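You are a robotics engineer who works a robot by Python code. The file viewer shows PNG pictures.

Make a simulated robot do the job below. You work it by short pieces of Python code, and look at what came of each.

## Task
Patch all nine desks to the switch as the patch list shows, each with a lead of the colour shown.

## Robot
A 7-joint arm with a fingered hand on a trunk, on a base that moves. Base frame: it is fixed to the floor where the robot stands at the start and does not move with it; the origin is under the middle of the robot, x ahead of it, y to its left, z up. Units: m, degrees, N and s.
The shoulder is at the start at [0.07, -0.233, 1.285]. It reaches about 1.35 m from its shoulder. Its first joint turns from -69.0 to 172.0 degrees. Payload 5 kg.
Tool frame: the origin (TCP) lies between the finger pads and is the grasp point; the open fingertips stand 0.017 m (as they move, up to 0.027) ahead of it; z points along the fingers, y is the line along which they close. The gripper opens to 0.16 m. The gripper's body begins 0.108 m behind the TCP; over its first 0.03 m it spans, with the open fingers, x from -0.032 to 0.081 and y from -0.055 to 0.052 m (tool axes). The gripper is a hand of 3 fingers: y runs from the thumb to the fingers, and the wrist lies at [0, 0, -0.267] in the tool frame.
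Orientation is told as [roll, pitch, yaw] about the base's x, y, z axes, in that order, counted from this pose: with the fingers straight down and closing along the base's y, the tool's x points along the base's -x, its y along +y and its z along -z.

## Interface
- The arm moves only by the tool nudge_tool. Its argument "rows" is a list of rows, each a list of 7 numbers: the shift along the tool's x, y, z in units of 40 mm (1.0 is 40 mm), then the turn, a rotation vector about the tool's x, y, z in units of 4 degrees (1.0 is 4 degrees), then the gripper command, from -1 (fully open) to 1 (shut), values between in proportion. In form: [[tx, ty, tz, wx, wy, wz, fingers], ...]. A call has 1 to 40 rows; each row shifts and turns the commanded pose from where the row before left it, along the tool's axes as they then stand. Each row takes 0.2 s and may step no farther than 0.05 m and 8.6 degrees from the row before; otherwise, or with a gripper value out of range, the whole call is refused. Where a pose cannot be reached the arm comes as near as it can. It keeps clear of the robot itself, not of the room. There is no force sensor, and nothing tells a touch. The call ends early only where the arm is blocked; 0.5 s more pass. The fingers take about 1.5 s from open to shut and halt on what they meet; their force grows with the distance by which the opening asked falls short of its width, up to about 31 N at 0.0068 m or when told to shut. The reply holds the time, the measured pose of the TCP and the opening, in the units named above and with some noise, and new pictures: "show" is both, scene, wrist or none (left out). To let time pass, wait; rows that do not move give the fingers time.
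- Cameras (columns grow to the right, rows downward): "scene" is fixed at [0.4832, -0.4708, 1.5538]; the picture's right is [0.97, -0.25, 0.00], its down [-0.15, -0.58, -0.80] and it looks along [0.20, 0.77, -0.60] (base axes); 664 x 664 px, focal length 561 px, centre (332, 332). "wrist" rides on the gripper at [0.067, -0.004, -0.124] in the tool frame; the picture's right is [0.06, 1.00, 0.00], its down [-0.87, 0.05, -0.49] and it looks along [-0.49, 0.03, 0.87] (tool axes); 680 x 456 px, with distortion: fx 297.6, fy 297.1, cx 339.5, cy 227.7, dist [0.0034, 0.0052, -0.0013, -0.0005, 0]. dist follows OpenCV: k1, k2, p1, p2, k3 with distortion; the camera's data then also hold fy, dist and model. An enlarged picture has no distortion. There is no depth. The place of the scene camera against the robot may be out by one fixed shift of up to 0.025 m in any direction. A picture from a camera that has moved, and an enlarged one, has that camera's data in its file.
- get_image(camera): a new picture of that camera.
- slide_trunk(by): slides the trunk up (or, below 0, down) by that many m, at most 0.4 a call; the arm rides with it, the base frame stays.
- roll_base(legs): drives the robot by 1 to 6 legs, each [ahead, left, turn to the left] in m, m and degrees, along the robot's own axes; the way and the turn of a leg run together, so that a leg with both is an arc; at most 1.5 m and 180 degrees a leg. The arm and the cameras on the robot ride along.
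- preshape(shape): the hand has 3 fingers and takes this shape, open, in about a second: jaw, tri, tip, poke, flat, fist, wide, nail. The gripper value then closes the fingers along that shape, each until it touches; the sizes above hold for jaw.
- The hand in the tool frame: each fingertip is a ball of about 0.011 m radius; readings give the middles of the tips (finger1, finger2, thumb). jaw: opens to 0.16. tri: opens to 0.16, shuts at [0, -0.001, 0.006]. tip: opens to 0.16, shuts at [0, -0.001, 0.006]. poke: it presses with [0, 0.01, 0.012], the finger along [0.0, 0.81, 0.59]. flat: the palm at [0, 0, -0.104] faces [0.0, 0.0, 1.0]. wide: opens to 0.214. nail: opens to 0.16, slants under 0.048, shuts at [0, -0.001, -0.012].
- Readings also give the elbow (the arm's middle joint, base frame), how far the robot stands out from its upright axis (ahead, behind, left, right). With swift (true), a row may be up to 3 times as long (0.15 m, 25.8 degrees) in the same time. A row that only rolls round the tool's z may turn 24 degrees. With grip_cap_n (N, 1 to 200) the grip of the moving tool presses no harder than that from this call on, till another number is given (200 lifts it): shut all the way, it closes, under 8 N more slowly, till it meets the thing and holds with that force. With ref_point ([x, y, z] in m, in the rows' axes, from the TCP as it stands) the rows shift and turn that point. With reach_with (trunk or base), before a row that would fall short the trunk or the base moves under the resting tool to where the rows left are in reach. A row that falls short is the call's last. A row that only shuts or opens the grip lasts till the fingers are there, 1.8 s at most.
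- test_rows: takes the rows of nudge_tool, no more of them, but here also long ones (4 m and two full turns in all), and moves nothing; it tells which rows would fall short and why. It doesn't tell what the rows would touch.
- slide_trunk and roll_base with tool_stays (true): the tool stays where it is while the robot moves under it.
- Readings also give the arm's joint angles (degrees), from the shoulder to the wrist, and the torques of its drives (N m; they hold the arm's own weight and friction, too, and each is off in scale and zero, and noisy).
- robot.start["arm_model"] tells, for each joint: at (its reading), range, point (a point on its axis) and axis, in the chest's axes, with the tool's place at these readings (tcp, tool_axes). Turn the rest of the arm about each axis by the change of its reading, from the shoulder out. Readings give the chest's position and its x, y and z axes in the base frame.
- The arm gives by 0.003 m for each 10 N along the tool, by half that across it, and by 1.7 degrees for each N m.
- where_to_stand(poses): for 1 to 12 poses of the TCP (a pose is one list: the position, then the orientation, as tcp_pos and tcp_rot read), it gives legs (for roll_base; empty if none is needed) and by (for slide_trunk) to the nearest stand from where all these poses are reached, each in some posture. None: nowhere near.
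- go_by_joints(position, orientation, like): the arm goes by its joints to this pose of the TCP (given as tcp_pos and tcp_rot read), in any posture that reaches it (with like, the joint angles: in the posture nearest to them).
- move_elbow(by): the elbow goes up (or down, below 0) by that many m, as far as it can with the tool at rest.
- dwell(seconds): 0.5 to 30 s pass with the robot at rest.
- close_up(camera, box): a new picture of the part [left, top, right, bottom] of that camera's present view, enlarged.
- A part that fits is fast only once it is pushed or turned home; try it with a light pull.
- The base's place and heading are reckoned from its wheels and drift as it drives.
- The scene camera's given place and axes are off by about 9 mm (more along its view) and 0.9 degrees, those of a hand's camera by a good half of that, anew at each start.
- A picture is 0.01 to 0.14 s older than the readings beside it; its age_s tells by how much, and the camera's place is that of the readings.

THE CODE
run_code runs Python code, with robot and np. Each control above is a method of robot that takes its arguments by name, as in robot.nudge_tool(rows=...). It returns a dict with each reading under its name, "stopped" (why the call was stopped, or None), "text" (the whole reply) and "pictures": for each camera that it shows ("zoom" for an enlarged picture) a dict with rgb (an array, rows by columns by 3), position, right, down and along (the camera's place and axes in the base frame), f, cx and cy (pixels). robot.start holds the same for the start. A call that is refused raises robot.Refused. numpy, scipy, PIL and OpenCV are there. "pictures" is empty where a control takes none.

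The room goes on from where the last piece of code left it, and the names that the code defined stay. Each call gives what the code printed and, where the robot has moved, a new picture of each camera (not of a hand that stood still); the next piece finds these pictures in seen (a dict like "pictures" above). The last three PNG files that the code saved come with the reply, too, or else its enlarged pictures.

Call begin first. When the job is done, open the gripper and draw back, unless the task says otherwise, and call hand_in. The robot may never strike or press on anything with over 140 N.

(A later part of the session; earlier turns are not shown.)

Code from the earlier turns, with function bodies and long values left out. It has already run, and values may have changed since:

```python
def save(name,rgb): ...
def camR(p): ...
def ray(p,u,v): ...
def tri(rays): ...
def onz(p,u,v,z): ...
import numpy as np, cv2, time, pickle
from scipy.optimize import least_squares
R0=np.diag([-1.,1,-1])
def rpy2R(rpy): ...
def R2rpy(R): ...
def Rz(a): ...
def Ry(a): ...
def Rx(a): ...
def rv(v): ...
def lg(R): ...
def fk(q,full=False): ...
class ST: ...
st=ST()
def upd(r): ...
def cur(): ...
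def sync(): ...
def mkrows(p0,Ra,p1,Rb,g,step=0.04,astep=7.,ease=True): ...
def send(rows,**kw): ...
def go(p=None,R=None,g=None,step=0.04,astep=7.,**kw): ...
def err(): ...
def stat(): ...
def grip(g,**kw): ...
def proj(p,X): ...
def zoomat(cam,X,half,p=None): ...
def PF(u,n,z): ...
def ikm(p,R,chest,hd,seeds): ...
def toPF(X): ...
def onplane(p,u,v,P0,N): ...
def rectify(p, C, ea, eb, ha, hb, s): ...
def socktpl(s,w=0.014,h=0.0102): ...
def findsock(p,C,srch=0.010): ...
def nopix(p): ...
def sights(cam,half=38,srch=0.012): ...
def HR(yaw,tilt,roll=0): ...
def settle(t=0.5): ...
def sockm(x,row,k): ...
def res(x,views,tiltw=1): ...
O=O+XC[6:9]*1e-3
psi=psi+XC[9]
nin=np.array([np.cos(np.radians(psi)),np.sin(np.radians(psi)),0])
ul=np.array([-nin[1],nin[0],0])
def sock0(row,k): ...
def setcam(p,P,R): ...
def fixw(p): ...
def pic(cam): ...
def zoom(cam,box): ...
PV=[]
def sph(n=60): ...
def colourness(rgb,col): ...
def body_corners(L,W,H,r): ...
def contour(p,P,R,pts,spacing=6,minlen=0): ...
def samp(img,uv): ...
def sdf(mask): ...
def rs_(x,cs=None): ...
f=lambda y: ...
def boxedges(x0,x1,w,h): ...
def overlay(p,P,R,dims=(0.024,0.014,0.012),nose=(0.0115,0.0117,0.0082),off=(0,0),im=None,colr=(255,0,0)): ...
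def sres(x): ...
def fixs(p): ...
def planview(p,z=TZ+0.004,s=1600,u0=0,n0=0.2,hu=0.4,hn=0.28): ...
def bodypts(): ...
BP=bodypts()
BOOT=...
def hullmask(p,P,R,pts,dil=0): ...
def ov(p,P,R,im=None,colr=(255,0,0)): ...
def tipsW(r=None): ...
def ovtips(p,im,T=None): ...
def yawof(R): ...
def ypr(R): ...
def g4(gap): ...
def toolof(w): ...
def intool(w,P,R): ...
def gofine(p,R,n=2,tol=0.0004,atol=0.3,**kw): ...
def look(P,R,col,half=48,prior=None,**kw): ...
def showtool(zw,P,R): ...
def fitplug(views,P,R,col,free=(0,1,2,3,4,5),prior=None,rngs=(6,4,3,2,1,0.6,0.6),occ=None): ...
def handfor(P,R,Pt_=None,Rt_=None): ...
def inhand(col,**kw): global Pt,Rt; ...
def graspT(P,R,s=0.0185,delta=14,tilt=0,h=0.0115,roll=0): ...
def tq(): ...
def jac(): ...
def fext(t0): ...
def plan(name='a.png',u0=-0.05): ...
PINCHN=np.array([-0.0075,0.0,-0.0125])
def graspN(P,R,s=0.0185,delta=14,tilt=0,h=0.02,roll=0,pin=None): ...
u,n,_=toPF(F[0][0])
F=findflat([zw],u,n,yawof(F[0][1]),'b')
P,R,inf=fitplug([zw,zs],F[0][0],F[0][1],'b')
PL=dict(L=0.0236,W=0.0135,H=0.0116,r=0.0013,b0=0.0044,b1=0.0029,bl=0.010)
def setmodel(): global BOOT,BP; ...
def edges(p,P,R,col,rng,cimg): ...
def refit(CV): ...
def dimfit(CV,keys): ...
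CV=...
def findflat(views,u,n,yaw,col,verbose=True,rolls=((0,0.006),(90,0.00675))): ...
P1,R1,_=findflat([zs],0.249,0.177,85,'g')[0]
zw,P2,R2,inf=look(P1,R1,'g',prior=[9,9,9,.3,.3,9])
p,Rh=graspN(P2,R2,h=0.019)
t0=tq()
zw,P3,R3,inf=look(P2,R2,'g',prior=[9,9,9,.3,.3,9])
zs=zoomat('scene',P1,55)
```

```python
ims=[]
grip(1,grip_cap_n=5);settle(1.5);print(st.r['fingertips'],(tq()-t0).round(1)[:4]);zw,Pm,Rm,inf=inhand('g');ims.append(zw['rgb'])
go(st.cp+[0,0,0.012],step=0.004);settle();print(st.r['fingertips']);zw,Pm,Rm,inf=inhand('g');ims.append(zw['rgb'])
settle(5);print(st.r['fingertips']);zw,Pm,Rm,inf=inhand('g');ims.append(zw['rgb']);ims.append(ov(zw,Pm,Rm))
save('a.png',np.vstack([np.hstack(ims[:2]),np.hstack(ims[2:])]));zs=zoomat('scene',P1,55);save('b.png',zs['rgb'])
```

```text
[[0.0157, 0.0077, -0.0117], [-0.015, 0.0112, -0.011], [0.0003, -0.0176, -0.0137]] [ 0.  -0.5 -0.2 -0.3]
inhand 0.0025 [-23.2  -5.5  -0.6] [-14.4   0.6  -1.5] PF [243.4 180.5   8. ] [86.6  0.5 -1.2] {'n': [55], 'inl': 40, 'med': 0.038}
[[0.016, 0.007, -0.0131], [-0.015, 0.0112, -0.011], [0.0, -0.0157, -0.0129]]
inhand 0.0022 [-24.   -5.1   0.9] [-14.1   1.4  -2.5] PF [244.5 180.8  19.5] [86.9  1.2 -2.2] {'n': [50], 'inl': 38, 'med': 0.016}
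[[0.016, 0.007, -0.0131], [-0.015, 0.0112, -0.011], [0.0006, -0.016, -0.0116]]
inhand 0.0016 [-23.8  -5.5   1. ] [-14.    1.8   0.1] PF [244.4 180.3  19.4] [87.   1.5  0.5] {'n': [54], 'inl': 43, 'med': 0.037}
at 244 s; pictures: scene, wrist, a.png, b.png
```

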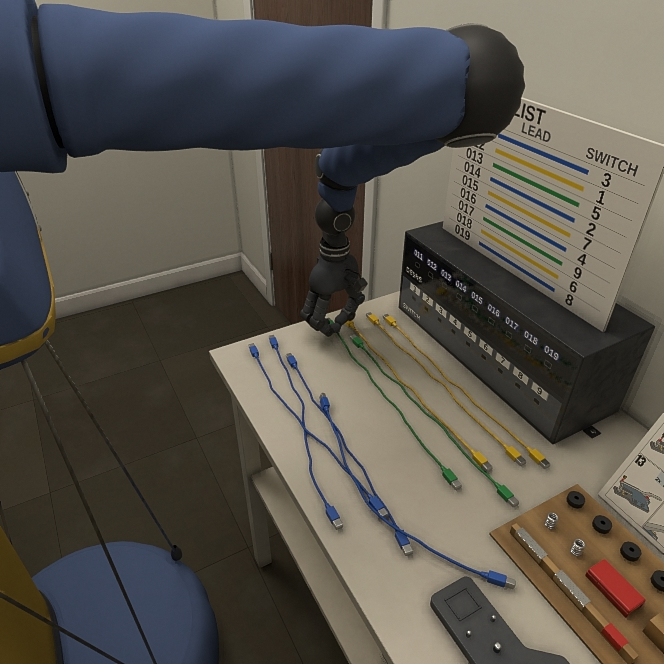

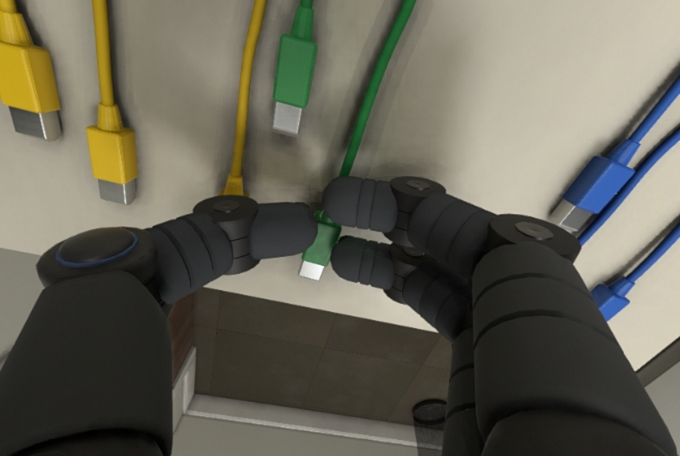

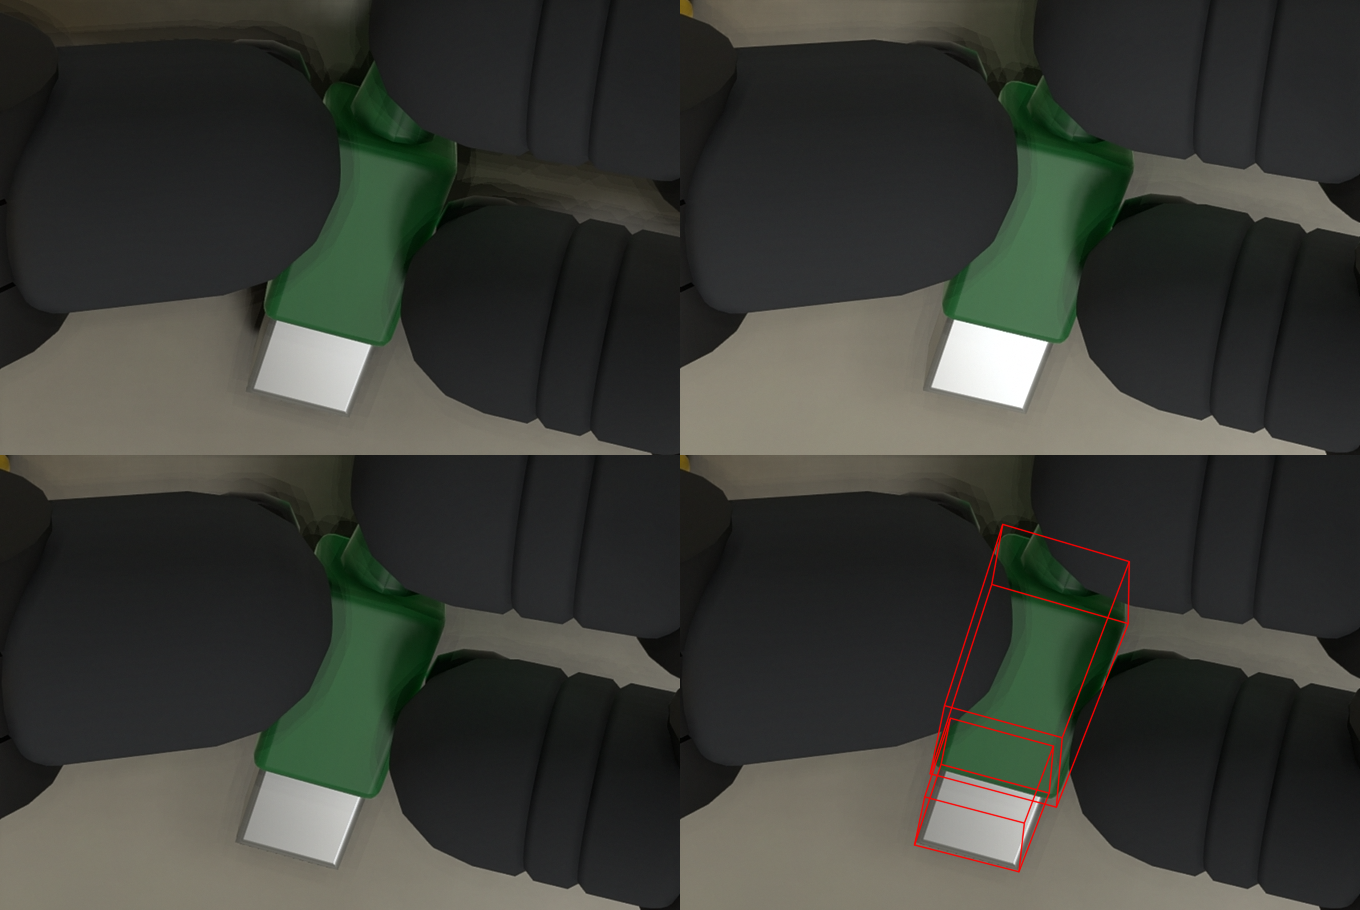

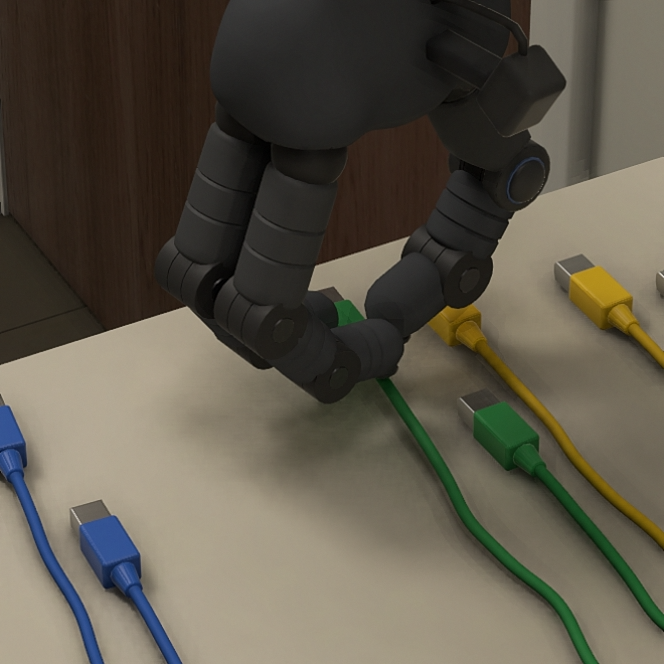

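```python
ims=[]
for cap in (10,15,22):
    grip(1,grip_cap_n=cap);settle(3);print(cap,st.r['fingertips']);zw,Pm,Rm,inf=inhand('g');ims.append(zw['rgb'])
settle(8);print(cap,st.r['fingertips']);zw,Pm,Rm,inf=inhand('g');ims.append(ov(zw,Pm,Rm))
save('a.png',np.vstack([np.hstack(ims[:2]),np.hstack(ims[2:])]));zs=zoomat('scene',P1,55);save('b.png',zs['rgb'])
```

```text
10 [[0.0149, 0.0041, -0.0142], [-0.0155, 0.0122, -0.0094], [0.0006, -0.016, -0.0116]]
inhand 0.0003 [-24.5  -5.2   2.5] [-16.6   4.7  -3.2] PF [245.  180.8  17.9] [84.4  4.5 -2.9] {'n': [34], 'inl': 26, 'med': 0.026}
15 [[0.0153, 0.001, -0.0151], [-0.0148, 0.0132, -0.0098], [0.0003, -0.0145, -0.0113]]
inhand 0.0 [-24.1  -4.2   2.3] [-13.7   3.   -0.2] PF [244.5 181.7  18.1] [87.3  2.8  0.2] {'n': [40], 'inl': 32, 'med': 0.024}
22 [[0.0143, -0.0008, -0.0153], [-0.0152, 0.0141, -0.0088], [-0.0001, -0.0144, -0.011]]
inhand 0.0 [-24.3  -3.6   3.1] [-13.4   3.8  -1.1] PF [244.5 182.4  17.3] [87.6  3.6 -0.8] {'n': [36], 'inl': 29, 'med': 0.011}
22 [[0.0143, -0.0008, -0.0153], [-0.0152, 0.0136, -0.0089], [-0.0001, -0.0144, -0.011]]
inhand 0.0 [-24.2  -3.7   3. ] [-13.5   3.7  -0.8] PF [244.5 182.3  17.3] [87.5  3.5 -0.5] {'n': [36], 'inl': 29, 'med': 0.01}
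at 262 s; pictures: scene, wrist, a.png, b.png
```

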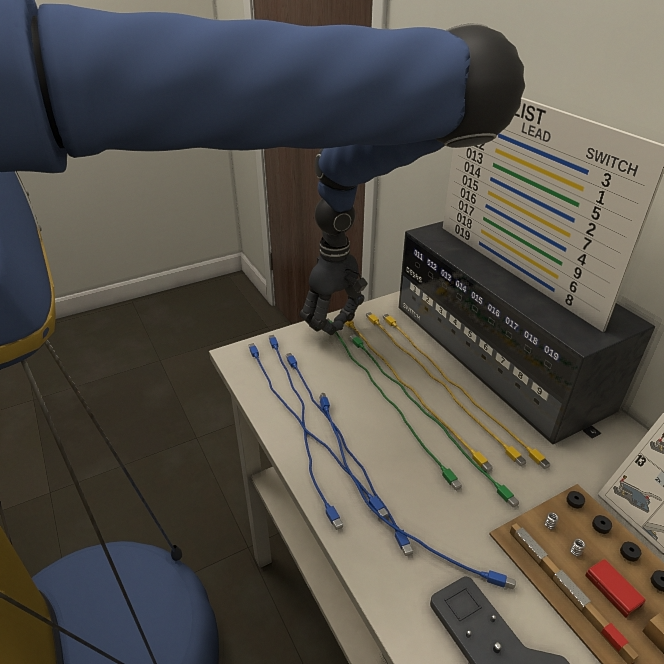

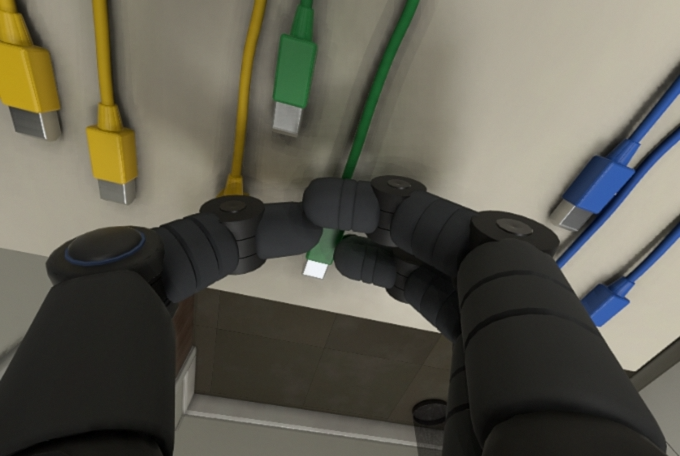

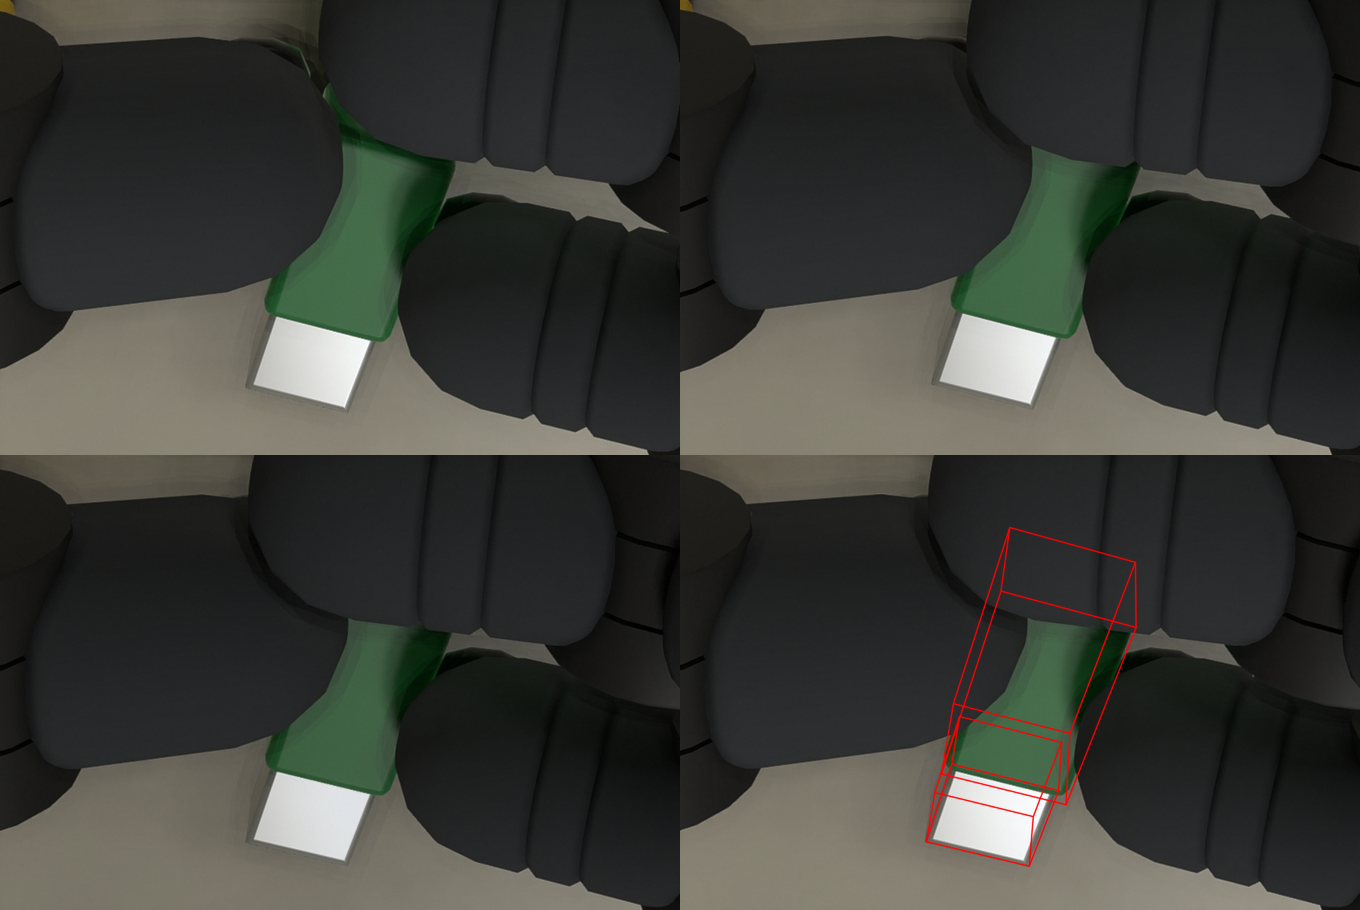

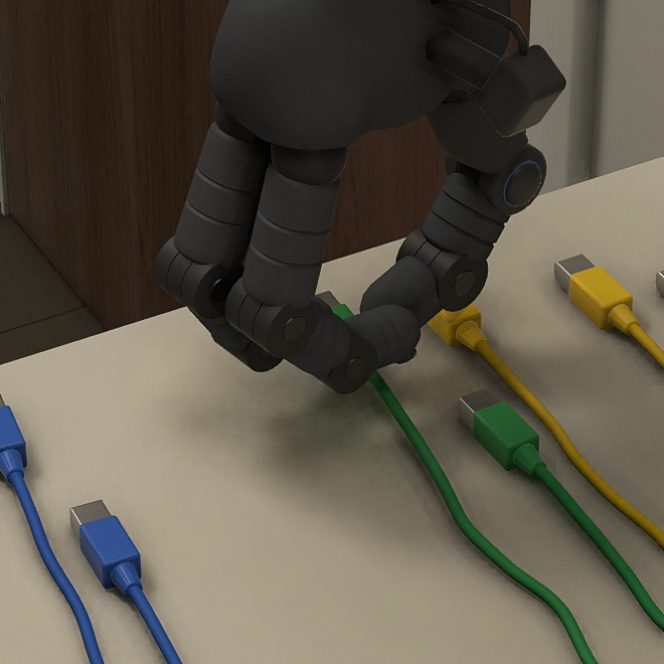

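```python
grip(1,grip_cap_n=10)
ims=[];wi=[]
for u,n,z,y in [(0.2,0.17,0.05,75),(0.14,0.14,0.06,45),(0.08,0.10,0.06,15),(0.02,0.06,0.06,0)]:
    go(*handfor(PF(u,n,z),Rz(psi+y)),step=0.012,astep=5);settle();zw,Pm,Rm,inf=inhand('g');wi.append(zw['rgb'])
    ims.append(zoom('scene',[230,260,580,610])['rgb'])
    if inf['inl']<15: break
save('a.png',np.hstack(ims[:2]));save('b.png',np.hstack(ims[2:]));save('c.png',np.vstack([np.hstack(wi[:2]),np.hstack(wi[2:])]))
```

```text
inhand 0.0 [-27.9  -8.6  -0.2] [-16.5   4.4   1. ] PF [202.1 168.3  54.8] [72.3  1.4  1.8] {'n': [16], 'inl': 10, 'med': 0.094}
Traceback (most recent call last):
  File "code33", line 8, in <module>
    save('a.png',np.hstack(ims[:2]));save('b.png',np.hstack(ims[2:]));save('c.png',np.vstack([np.hstack(wi[:2]),np.hstack(wi[2:])]))
                                                  ~~~~~~~~~^^^^^^^^^
ValueError: need at least one array to concatenate
at 265 s; pictures: scene, wrist, a.png
```

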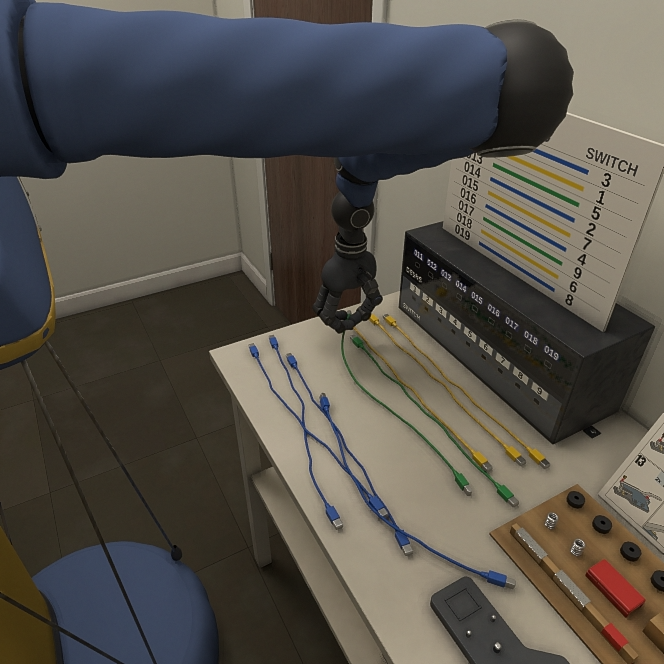

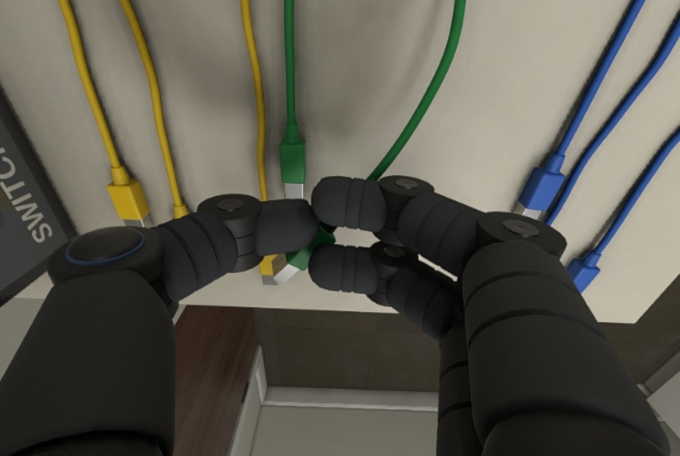

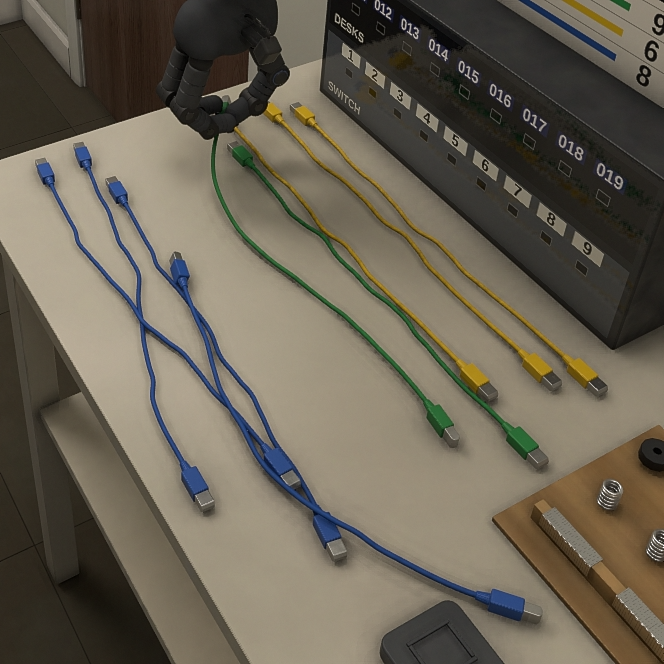

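```python
print(st.r['fingertips'])
z1=zoom('wrist',[230,160,410,290]);z2=zoom('scene',[290,260,400,370]);z3=zoom('scene',[420,430,530,540])
save('a.png',z1['rgb']);save('b.png',np.hstack([z2['rgb'],z3['rgb']]))
```

```text
[[0.0147, 0.0033, -0.0144], [-0.0149, 0.0019, -0.0181], [0.0001, -0.0164, -0.0082]]
at 265 s; pictures: a.png, b.png
```

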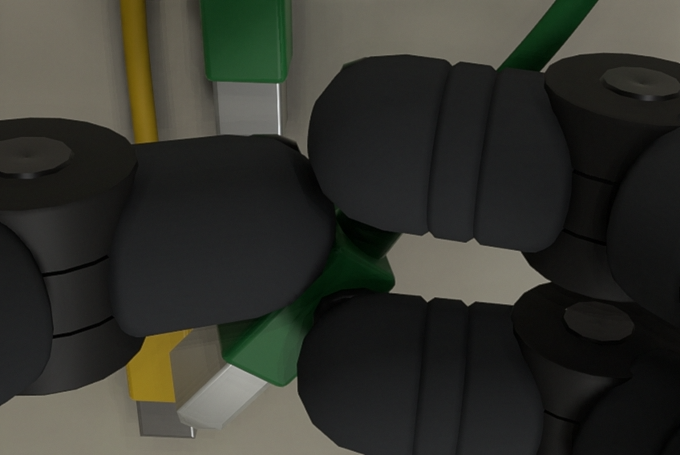

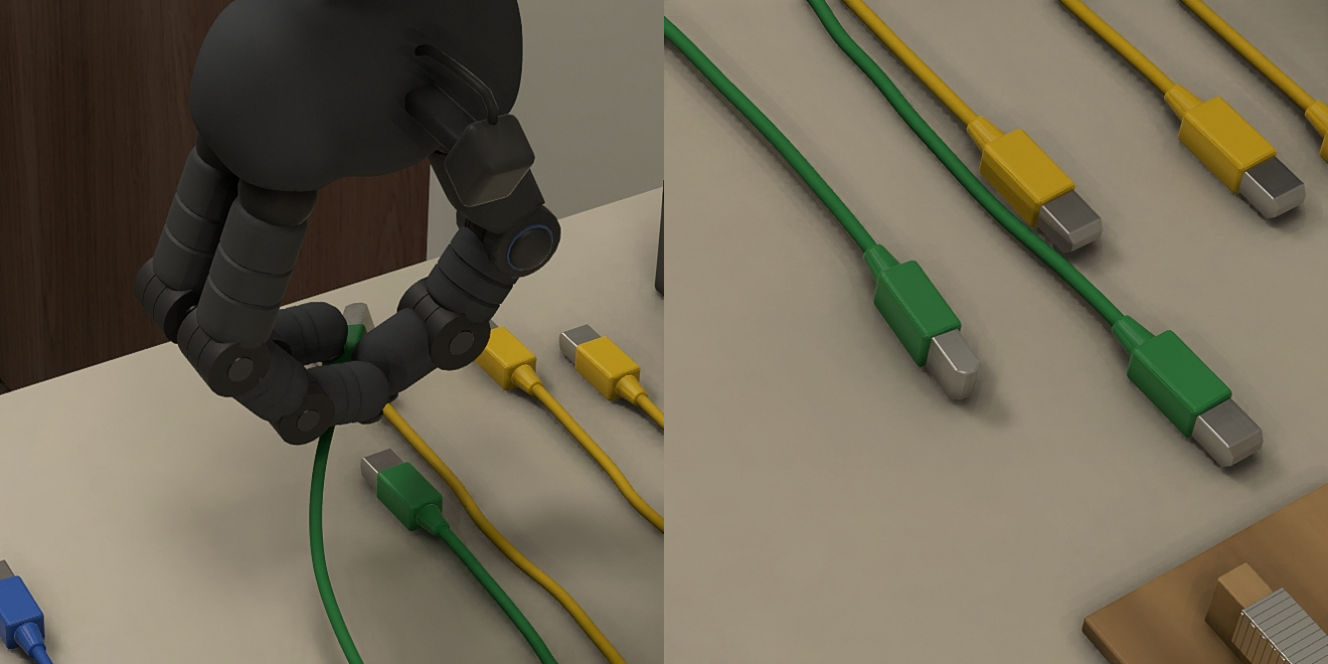

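```python
def handspheres(gap=0.012):
    e=(gap*1e3-14)/2;S=[]
    def chain(x,pts):
        for (a,b) in zip(pts[:-1],pts[1:]):
            for t in np.linspace(0,1,5): q=np.array(a)*(1-t)+np.array(b)*t;S.append([x,q[0],q[1],q[2]])
    for x in(15,-15):
        chain(x,[(17.5+e,-11.7,10.3),(45+e,-18.6,11.8),(69+0.7*e,-58,14),(42,-113,14)]);S.append([x,14+e,-1.2,1.6]);S.append([x,19+e,-1.2,1.6])
    chain(0,[(-19-e,-13,11.7),(-47-e,-19.6,14),(-66-0.7*e,-57.6,17),(-40,-112,17)]);S.append([0,-14-e,-1.7,1.6]);S.append([0,-19-e,-1.7,1.6])
    for y in(-22,0,22): S+= [[0,y,-140,34],[0,y,-155,35]]
    S+=[[0,0,-190,36],[0,0,-215,36],[0,0,-267,46],[-38,0,-165,17],[-38,0,-185,17],[67,0,-127,18]]
    return np.array(S)*1e-3
PLUGGED=[]
PTOP=0.215
def clear(p,R,gap=0.012,verbose=False):
    S=handspheres(gap);X=p+S[:,:3]@R.T;d=X-O;Q=np.c_[d@ul,-d@nin,d[:,2]];r=S[:,3]
    def box(lo,hi): return (np.linalg.norm(np.maximum(0,np.maximum(np.array(lo)-Q,Q-np.array(hi))),axis=1)-r)
    out={'table':Q[:,2]-r,'panel':box([-0.24,-0.16,0],[0.24,0,PTOP]),'list':box([-0.22,-0.16,PTOP],[0.22,-0.045,0.52])}
    nb=[box([0.046*(5-k)-0.00675,0,0.06+0.085*row-0.006],[0.046*(5-k)+0.00675,0.025,0.06+0.085*row+0.006]) for row,k in PLUGGED]
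    if nb: out['plugs']=np.min(nb,0)
    return {k:(round(float(v.min()*1e3),1),int(v.argmin())) for k,v in out.items()}
p,R=cur();best=[]
for yaw in(-35,-50):
  for roll in range(0,180,20):
    Rt0=R0@Rz(yaw)@Rx(roll);P,Rr,inf=fitplug([z1],p+R@np.array([-0.021,-0.016,0.0]),R@Rt0,'g')
    best.append((inf['inl'],P,Rr,inf))
best.sort(key=lambda b:-b[0])
for b in best[:6]: print(showtool(z1,b[1],b[2]),ypr(b[2]),b[3])
save('a.png',np.vstack([np.hstack([ov(z1,b[1],b[2]) for b in best[i:i+2]]) for i in(0,2)]))
s=pic('scene');print(toPF(onplane(s,405,231,O,nin)),toPF(onplane(s,585,360,O,nin)))
```

```text
(array([-24.2, -16.1,  -1.1]), array([-38.7,  -4.6,  74.7])) [49.833  -7.0646 76.5223] {'n': [36], 'inl': 30, 'med': 0.047}
(array([-24.8, -17.2,  -1.3]), array([-42.7, -12.6, 150.5])) [ 45.5713 -14.919  152.5486] {'n': [33], 'inl': 27, 'med': 0.063}
(array([-23. , -16.9,  -2.9]), array([-40.7,  -5.9, 160.5])) [ 47.7738  -8.376  162.4258] {'n': [29], 'inl': 27, 'med': 0.018}
(array([-24.2, -16.8,  -1.1]), array([-41.1,  -7.9,  67.1])) [ 47.2973 -10.2926  69.056 ] {'n': [35], 'inl': 25, 'med': 0.058}
(array([-23.8, -17.5,  -2.2]), array([-44.1, -13.4, 148.5])) [ 44.0458 -15.6807 150.6839] {'n': [33], 'inl': 24, 'med': 0.073}
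(array([-23.8, -15.1,  -1.8]), array([-27.9,  -0. ,  91.8])) [60.7629 -2.8222 93.1684] {'n': [25], 'inl': 19, 'med': 0.054}
[0.2378 0.     0.2001] [-0.2433  0.      0.1978]
at 265 s; pictures: a.png
```

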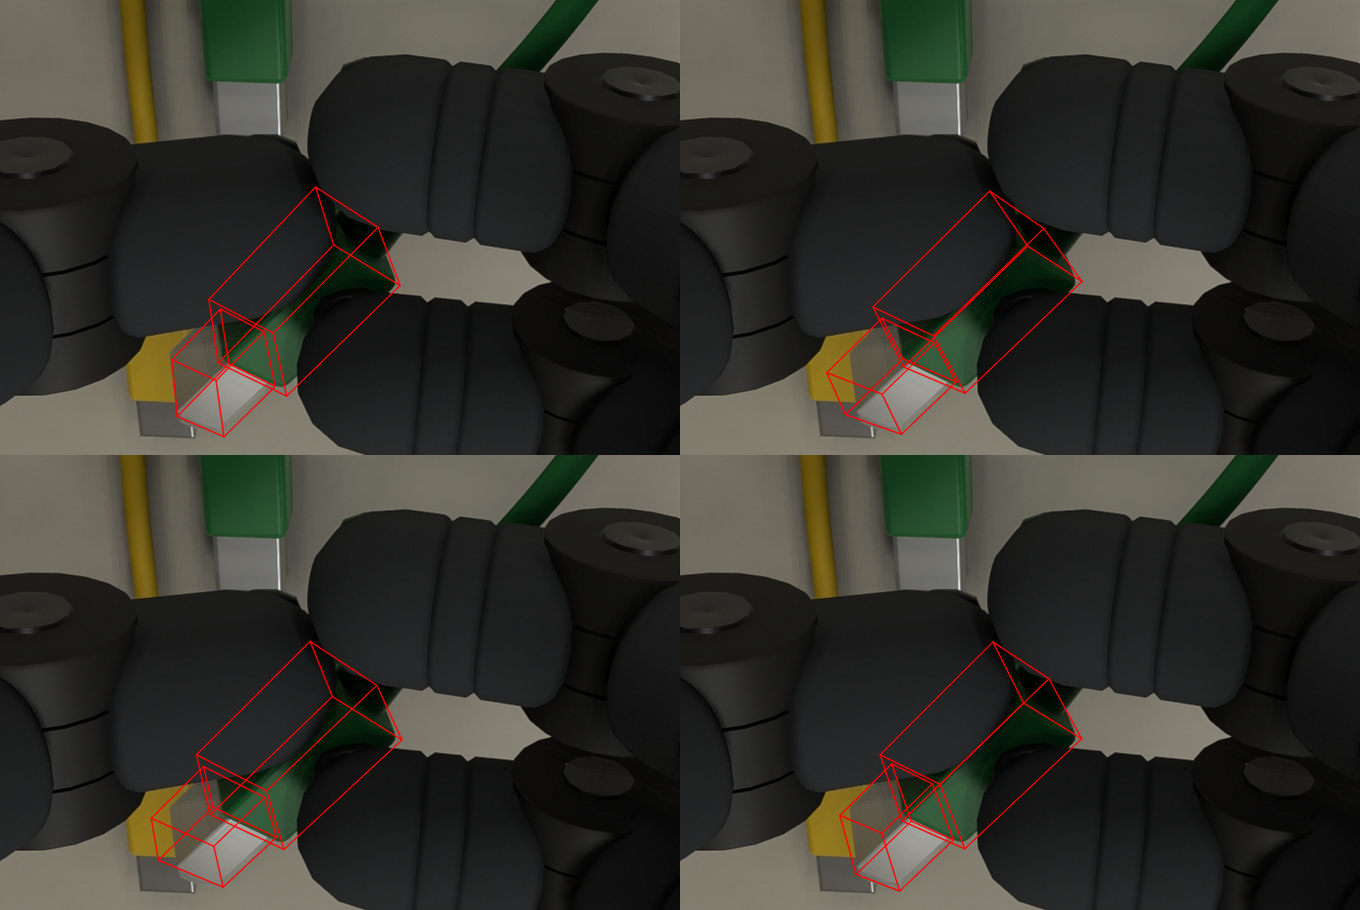

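```python
PTOP=0.2
Pt,Rt=intool(z1,best[0][1],best[3][2])
for roll in(45,35,25,15):
    for z in (0.015,0.025,0.035):
        p,R=handfor(PF(0.245,0.19,z),Rz(psi+85)@Rx(roll));print(roll,z,clear(p,R,0.02),R2rpy(R).round())
p,R=handfor(PF(0.245,0.19,0.03),Rz(psi+85)@Rx(20))
print(robot.test_rows(rows=mkrows(st.cp,st.cR,p,R,1))['text'])
```

```text
45 0.015 {'table': (9.1, 33), 'panel': (142.3, 43), 'list': (219.8, 43)} [-12.  20. 137.]
45 0.025 {'table': (19.1, 33), 'panel': (142.3, 43), 'list': (215.1, 43)} [-12.  20. 137.]
45 0.035 {'table': (29.1, 33), 'panel': (142.3, 43), 'list': (210.8, 43)} [-12.  20. 137.]
35 0.015 {'table': (1.2, 21), 'panel': (150.1, 38), 'list': (229.0, 43)} [-21.  26. 134.]
35 0.025 {'table': (11.2, 21), 'panel': (150.1, 38), 'list': (224.7, 43)} [-21.  26. 134.]
35 0.035 {'table': (21.2, 21), 'panel': (150.1, 38), 'list': (220.7, 43)} [-21.  26. 134.]
25 0.015 {'table': (-7.2, 21), 'panel': (156.9, 38), 'list': (240.0, 43)} [-31.  31. 129.]
25 0.025 {'table': (2.8, 21), 'panel': (156.9, 38), 'list': (235.9, 43)} [-31.  31. 129.]
25 0.035 {'table': (12.8, 21), 'panel': (156.9, 38), 'list': (232.2, 43)} [-31.  31. 129.]
15 0.015 {'table': (-15.3, 21), 'panel': (164.3, 38), 'list': (251.2, 41)} [-41.  36. 123.]
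15 0.025 {'table': (-5.3, 21), 'panel': (164.3, 38), 'list': (246.4, 40)} [-41.  36. 123.]
15 0.035 {'table': (4.7, 21), 'panel': (164.3, 38), 'list': (241.7, 38)} [-41.  36. 123.]
every row is in reach
fingertips at the last pose, as now bent (base frame): [[0.703, 0.453, 0.852], [0.685, 0.473, 0.839], [0.708, 0.477, 0.85]]
at 265 s; pictures: scene, wrist
```

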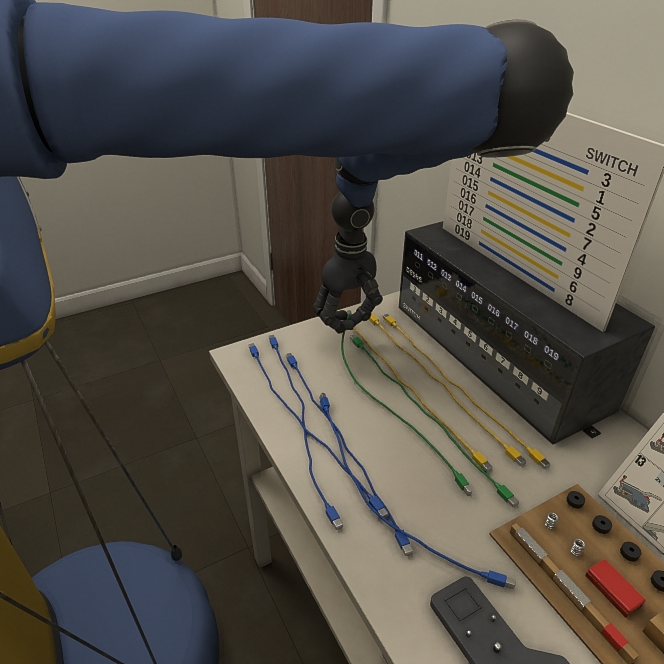

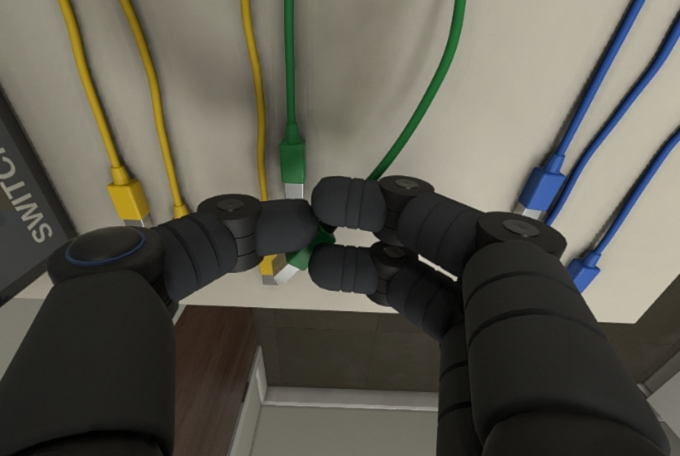

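```python
go(*handfor(PF(0.235,0.195,0.06),Rz(psi+85)@Rx(70)),step=0.012,astep=5)
go(*handfor(PF(0.235,0.195,0.06),Rz(psi+85)@Rx(10)),step=0.012,astep=5);settle()
i1=zoom('scene',[420,430,530,540])['rgb'];j1=zoom('wrist',[230,160,410,290])['rgb']
go(*handfor(PF(0.24,0.195,0.035),Rz(psi+85)@Rx(35)),step=0.012,astep=5)
go(*handfor(PF(0.24,0.195,0.019),Rz(psi+85)@Rx(35)),step=0.006,astep=5);settle()
j2=zoom('wrist',[230,160,410,290])['rgb']
save('a.png',np.hstack([i1,zoom('scene',[270,280,400,410])['rgb']]));save('b.png',np.hstack([j1,j2]))
```

```text
at 275 s; pictures: scene, wrist, a.png, b.png
```

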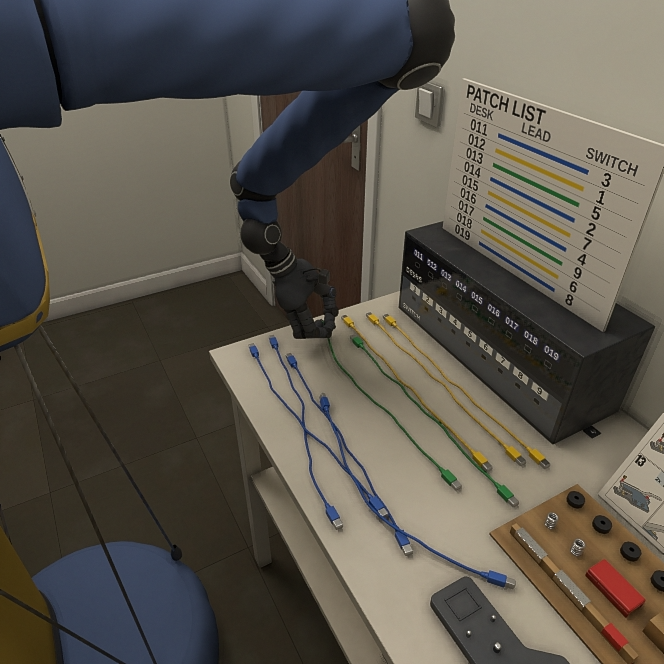

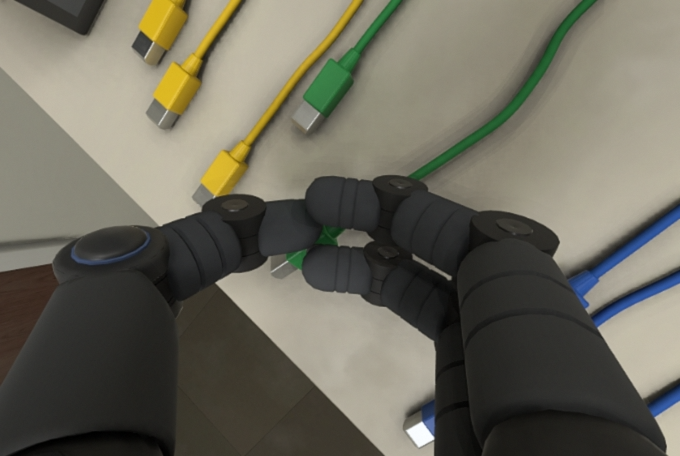

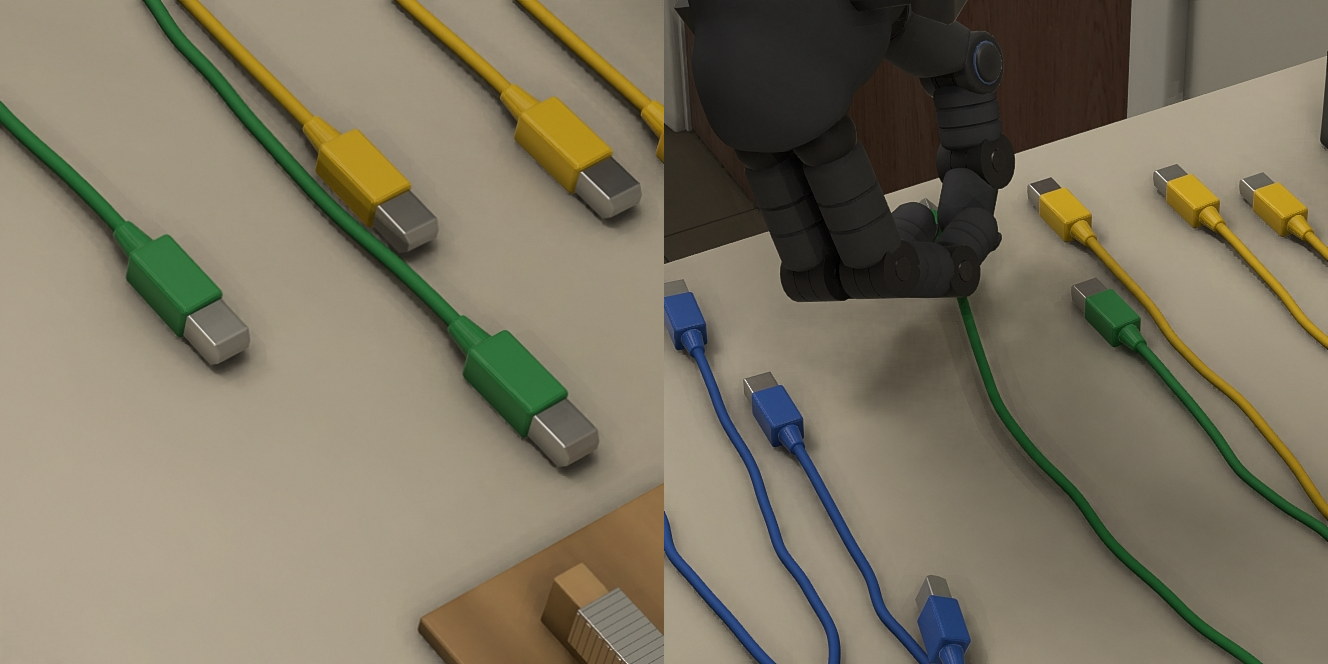

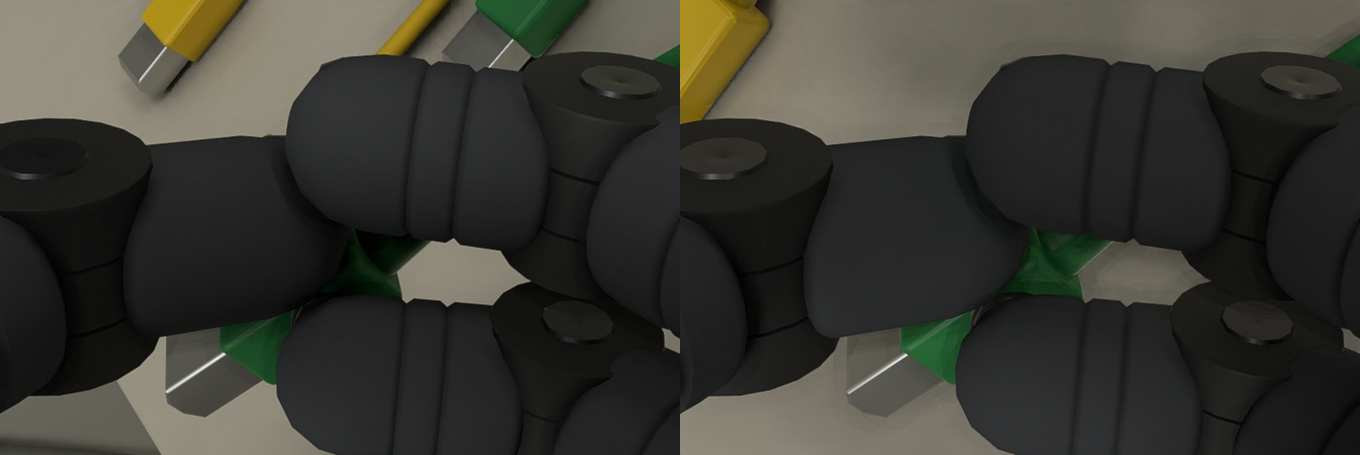

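```python
go(st.cp+[0,0,0.002]);grip(g4(0.024));settle()
go(st.cp+[0,0,0.04],step=0.01)
go(PF(0.23,0.2,0.10),HR(98,0));settle()
w=pic('wrist');save('a.png',zoomat('wrist',PF(0.23,0.195,0.006),60)['rgb'])
```

```text
at 280 s; pictures: scene, wrist, a.png
```

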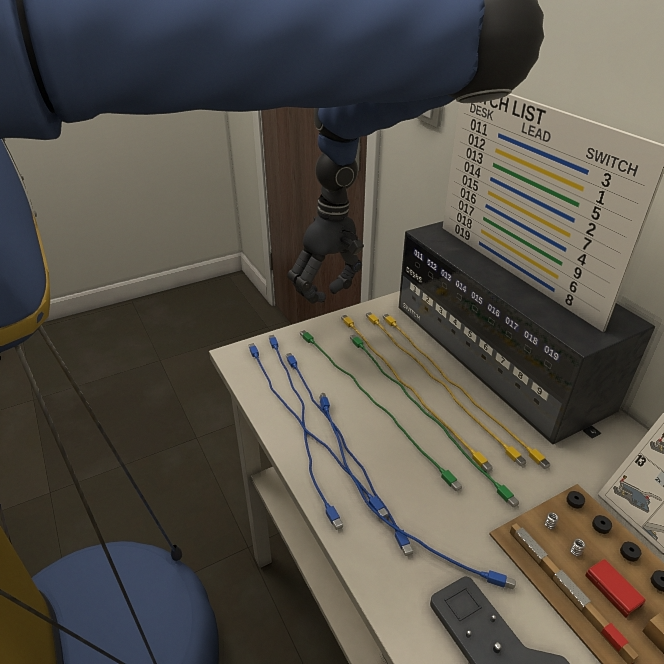

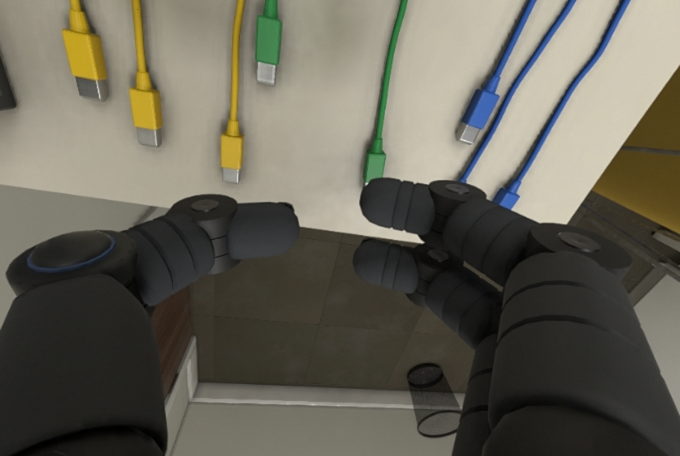

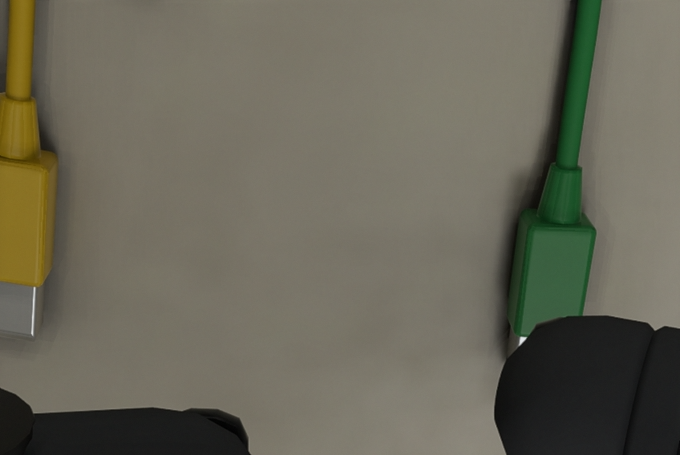

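```python
def lookflat(P,R,col,half=48):
    zw=zoomat('wrist',P-R[:,0]*0.010,half)
    Pa,Ra,ia=fitplug([zw],P,R,col,free=(0,1,5));Pb,Rb,ib=fitplug([zw],Pa,Ra,col,free=(0,1,2,5))
    print('flat',(toPF(Pa)*1e3).round(1),round(yawof(Ra),1),ia,'| freez',(toPF(Pb)*1e3).round(1),ib)
    return zw,Pa,Ra,Pb,Rb,ib
GP=dict(s=0.0127,delta=8,tilt=8.6,roll=-3)
w=pic('wrist');X=onz(w,374,178,O[2]+0.012);print(toPF(X))
P1=X.copy();P1[2]=O[2]+0.006;R1=Rz(psi+92)
p,Rh=graspN(P1,R1,h=0.04,**GP);go(p,Rh,g=g4(0.026),step=0.02);settle()
zw,Pa,Ra,Pb,Rb,ib=lookflat(P1,R1,'g',60);i0=ov(zw,Pa,Ra)
p,Rh=graspN(Pa,Ra,h=0.024,**GP);go(p,Rh,step=0.008);settle()
zw,Pa,Ra,Pb,Rb,ib=lookflat(Pa,Ra,'g');print(showtool(zw,Pb,Rb),((tipsW()[:,2]-O[2])*1e3).round(1),clear(*cur(),0.026))
save('a.png',np.hstack([i0,ov(zw,Pb,Rb)]))
```

```text
[0.239  0.2395 0.012 ]
flat [243.6 241.2   6. ] 97.5 {'n': [116], 'inl': 66, 'med': 0.085} | freez [241.3 240.9   8.9] {'n': [117], 'inl': 115, 'med': 0.019}
flat [242.2 240.6   6. ] 97.0 {'n': [115], 'inl': 80, 'med': 0.062} | freez [240.3 240.2   8.3] {'n': [114], 'inl': 111, 'med': 0.045}
(array([-12.9,  -6.3,  11.7]), array([-7.9,  9.7, -2.3])) [27.1 32.4 30.8] {'table': (15.3, 15), 'panel': (154.3, 43), 'list': (223.8, 52)}
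at 284 s; pictures: scene, wrist, a.png
```

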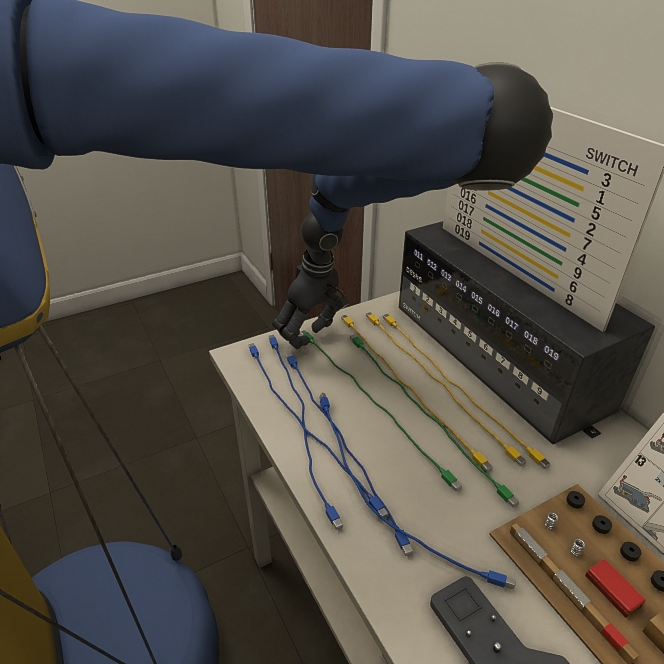

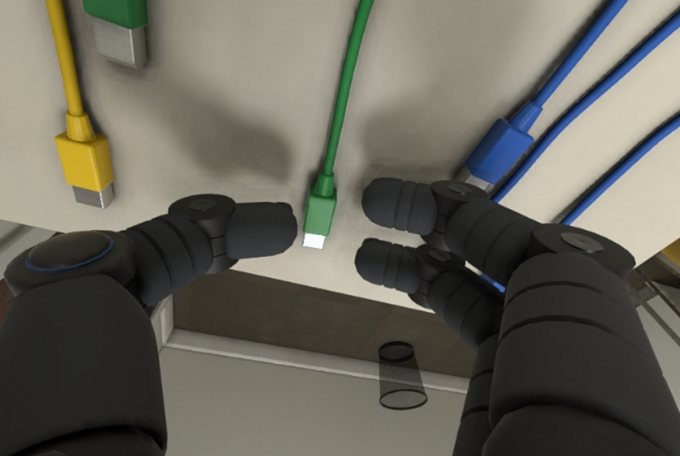

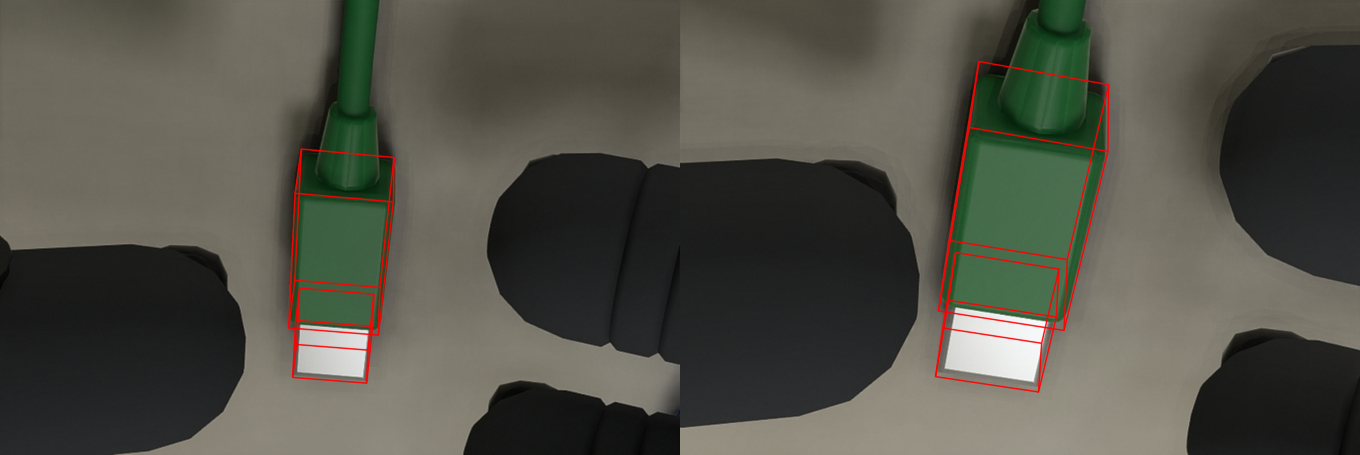

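```python
stat();print(tq(),toPF(st.cp),toPF(cur()[0]));print(st.r['text']);save('b.png',zoomat('scene',Pa,55)['rgb'])
```

```text
t 284.0 pos [0.6565, 0.4606, 0.8179] rot [0.9, -9.8, 119.8] gap 0.0253 err [-4.9 -2.4  7.4] [-1.05  5.19 -0.07] q [82.4, 17.2, -117.6, 102.6, -53.3, -9.1, -23.5] chest [0.0897, 0.2488, 1.4647]
[74.82  0.49 16.08  4.15  0.7   0.24  0.11] [0.2258 0.2371 0.0106] [0.2247 0.2425 0.018 ]
time: 284.0
tcp_pos: [0.6565, 0.4606, 0.8179]
tcp_rot: [0.9, -9.8, 119.8]
finger_gap: 0.0253
shape: nail
fingertips: [[0.0145, 0.0227, -0.0114], [-0.0154, 0.0232, -0.0116], [-0.0002, -0.0246, -0.0133]]
joint angles: [82.4, 17.2, -117.6, 102.6, -53.3, -9.1, -23.5]
joint torques: [74.82, 0.49, 16.08, 4.15, 0.7, 0.24, 0.11]
elbow: [0.7653, 0.0437, 1.3727]
trunk travel left (down, up): [-0.855, 0.085]
robot x, y, heading: [0.085, 0.2494, 14.3]
stands out: [0.711, 0.28, 0.28, 0.457]
chest position: [0.0897, 0.2488, 1.4647]
chest axes: [[0.9691, 0.2464, -0.0048], [-0.2464, 0.9692, 0.0023], [0.0053, -0.0011, 1.0]]
at 284 s; pictures: b.png
```

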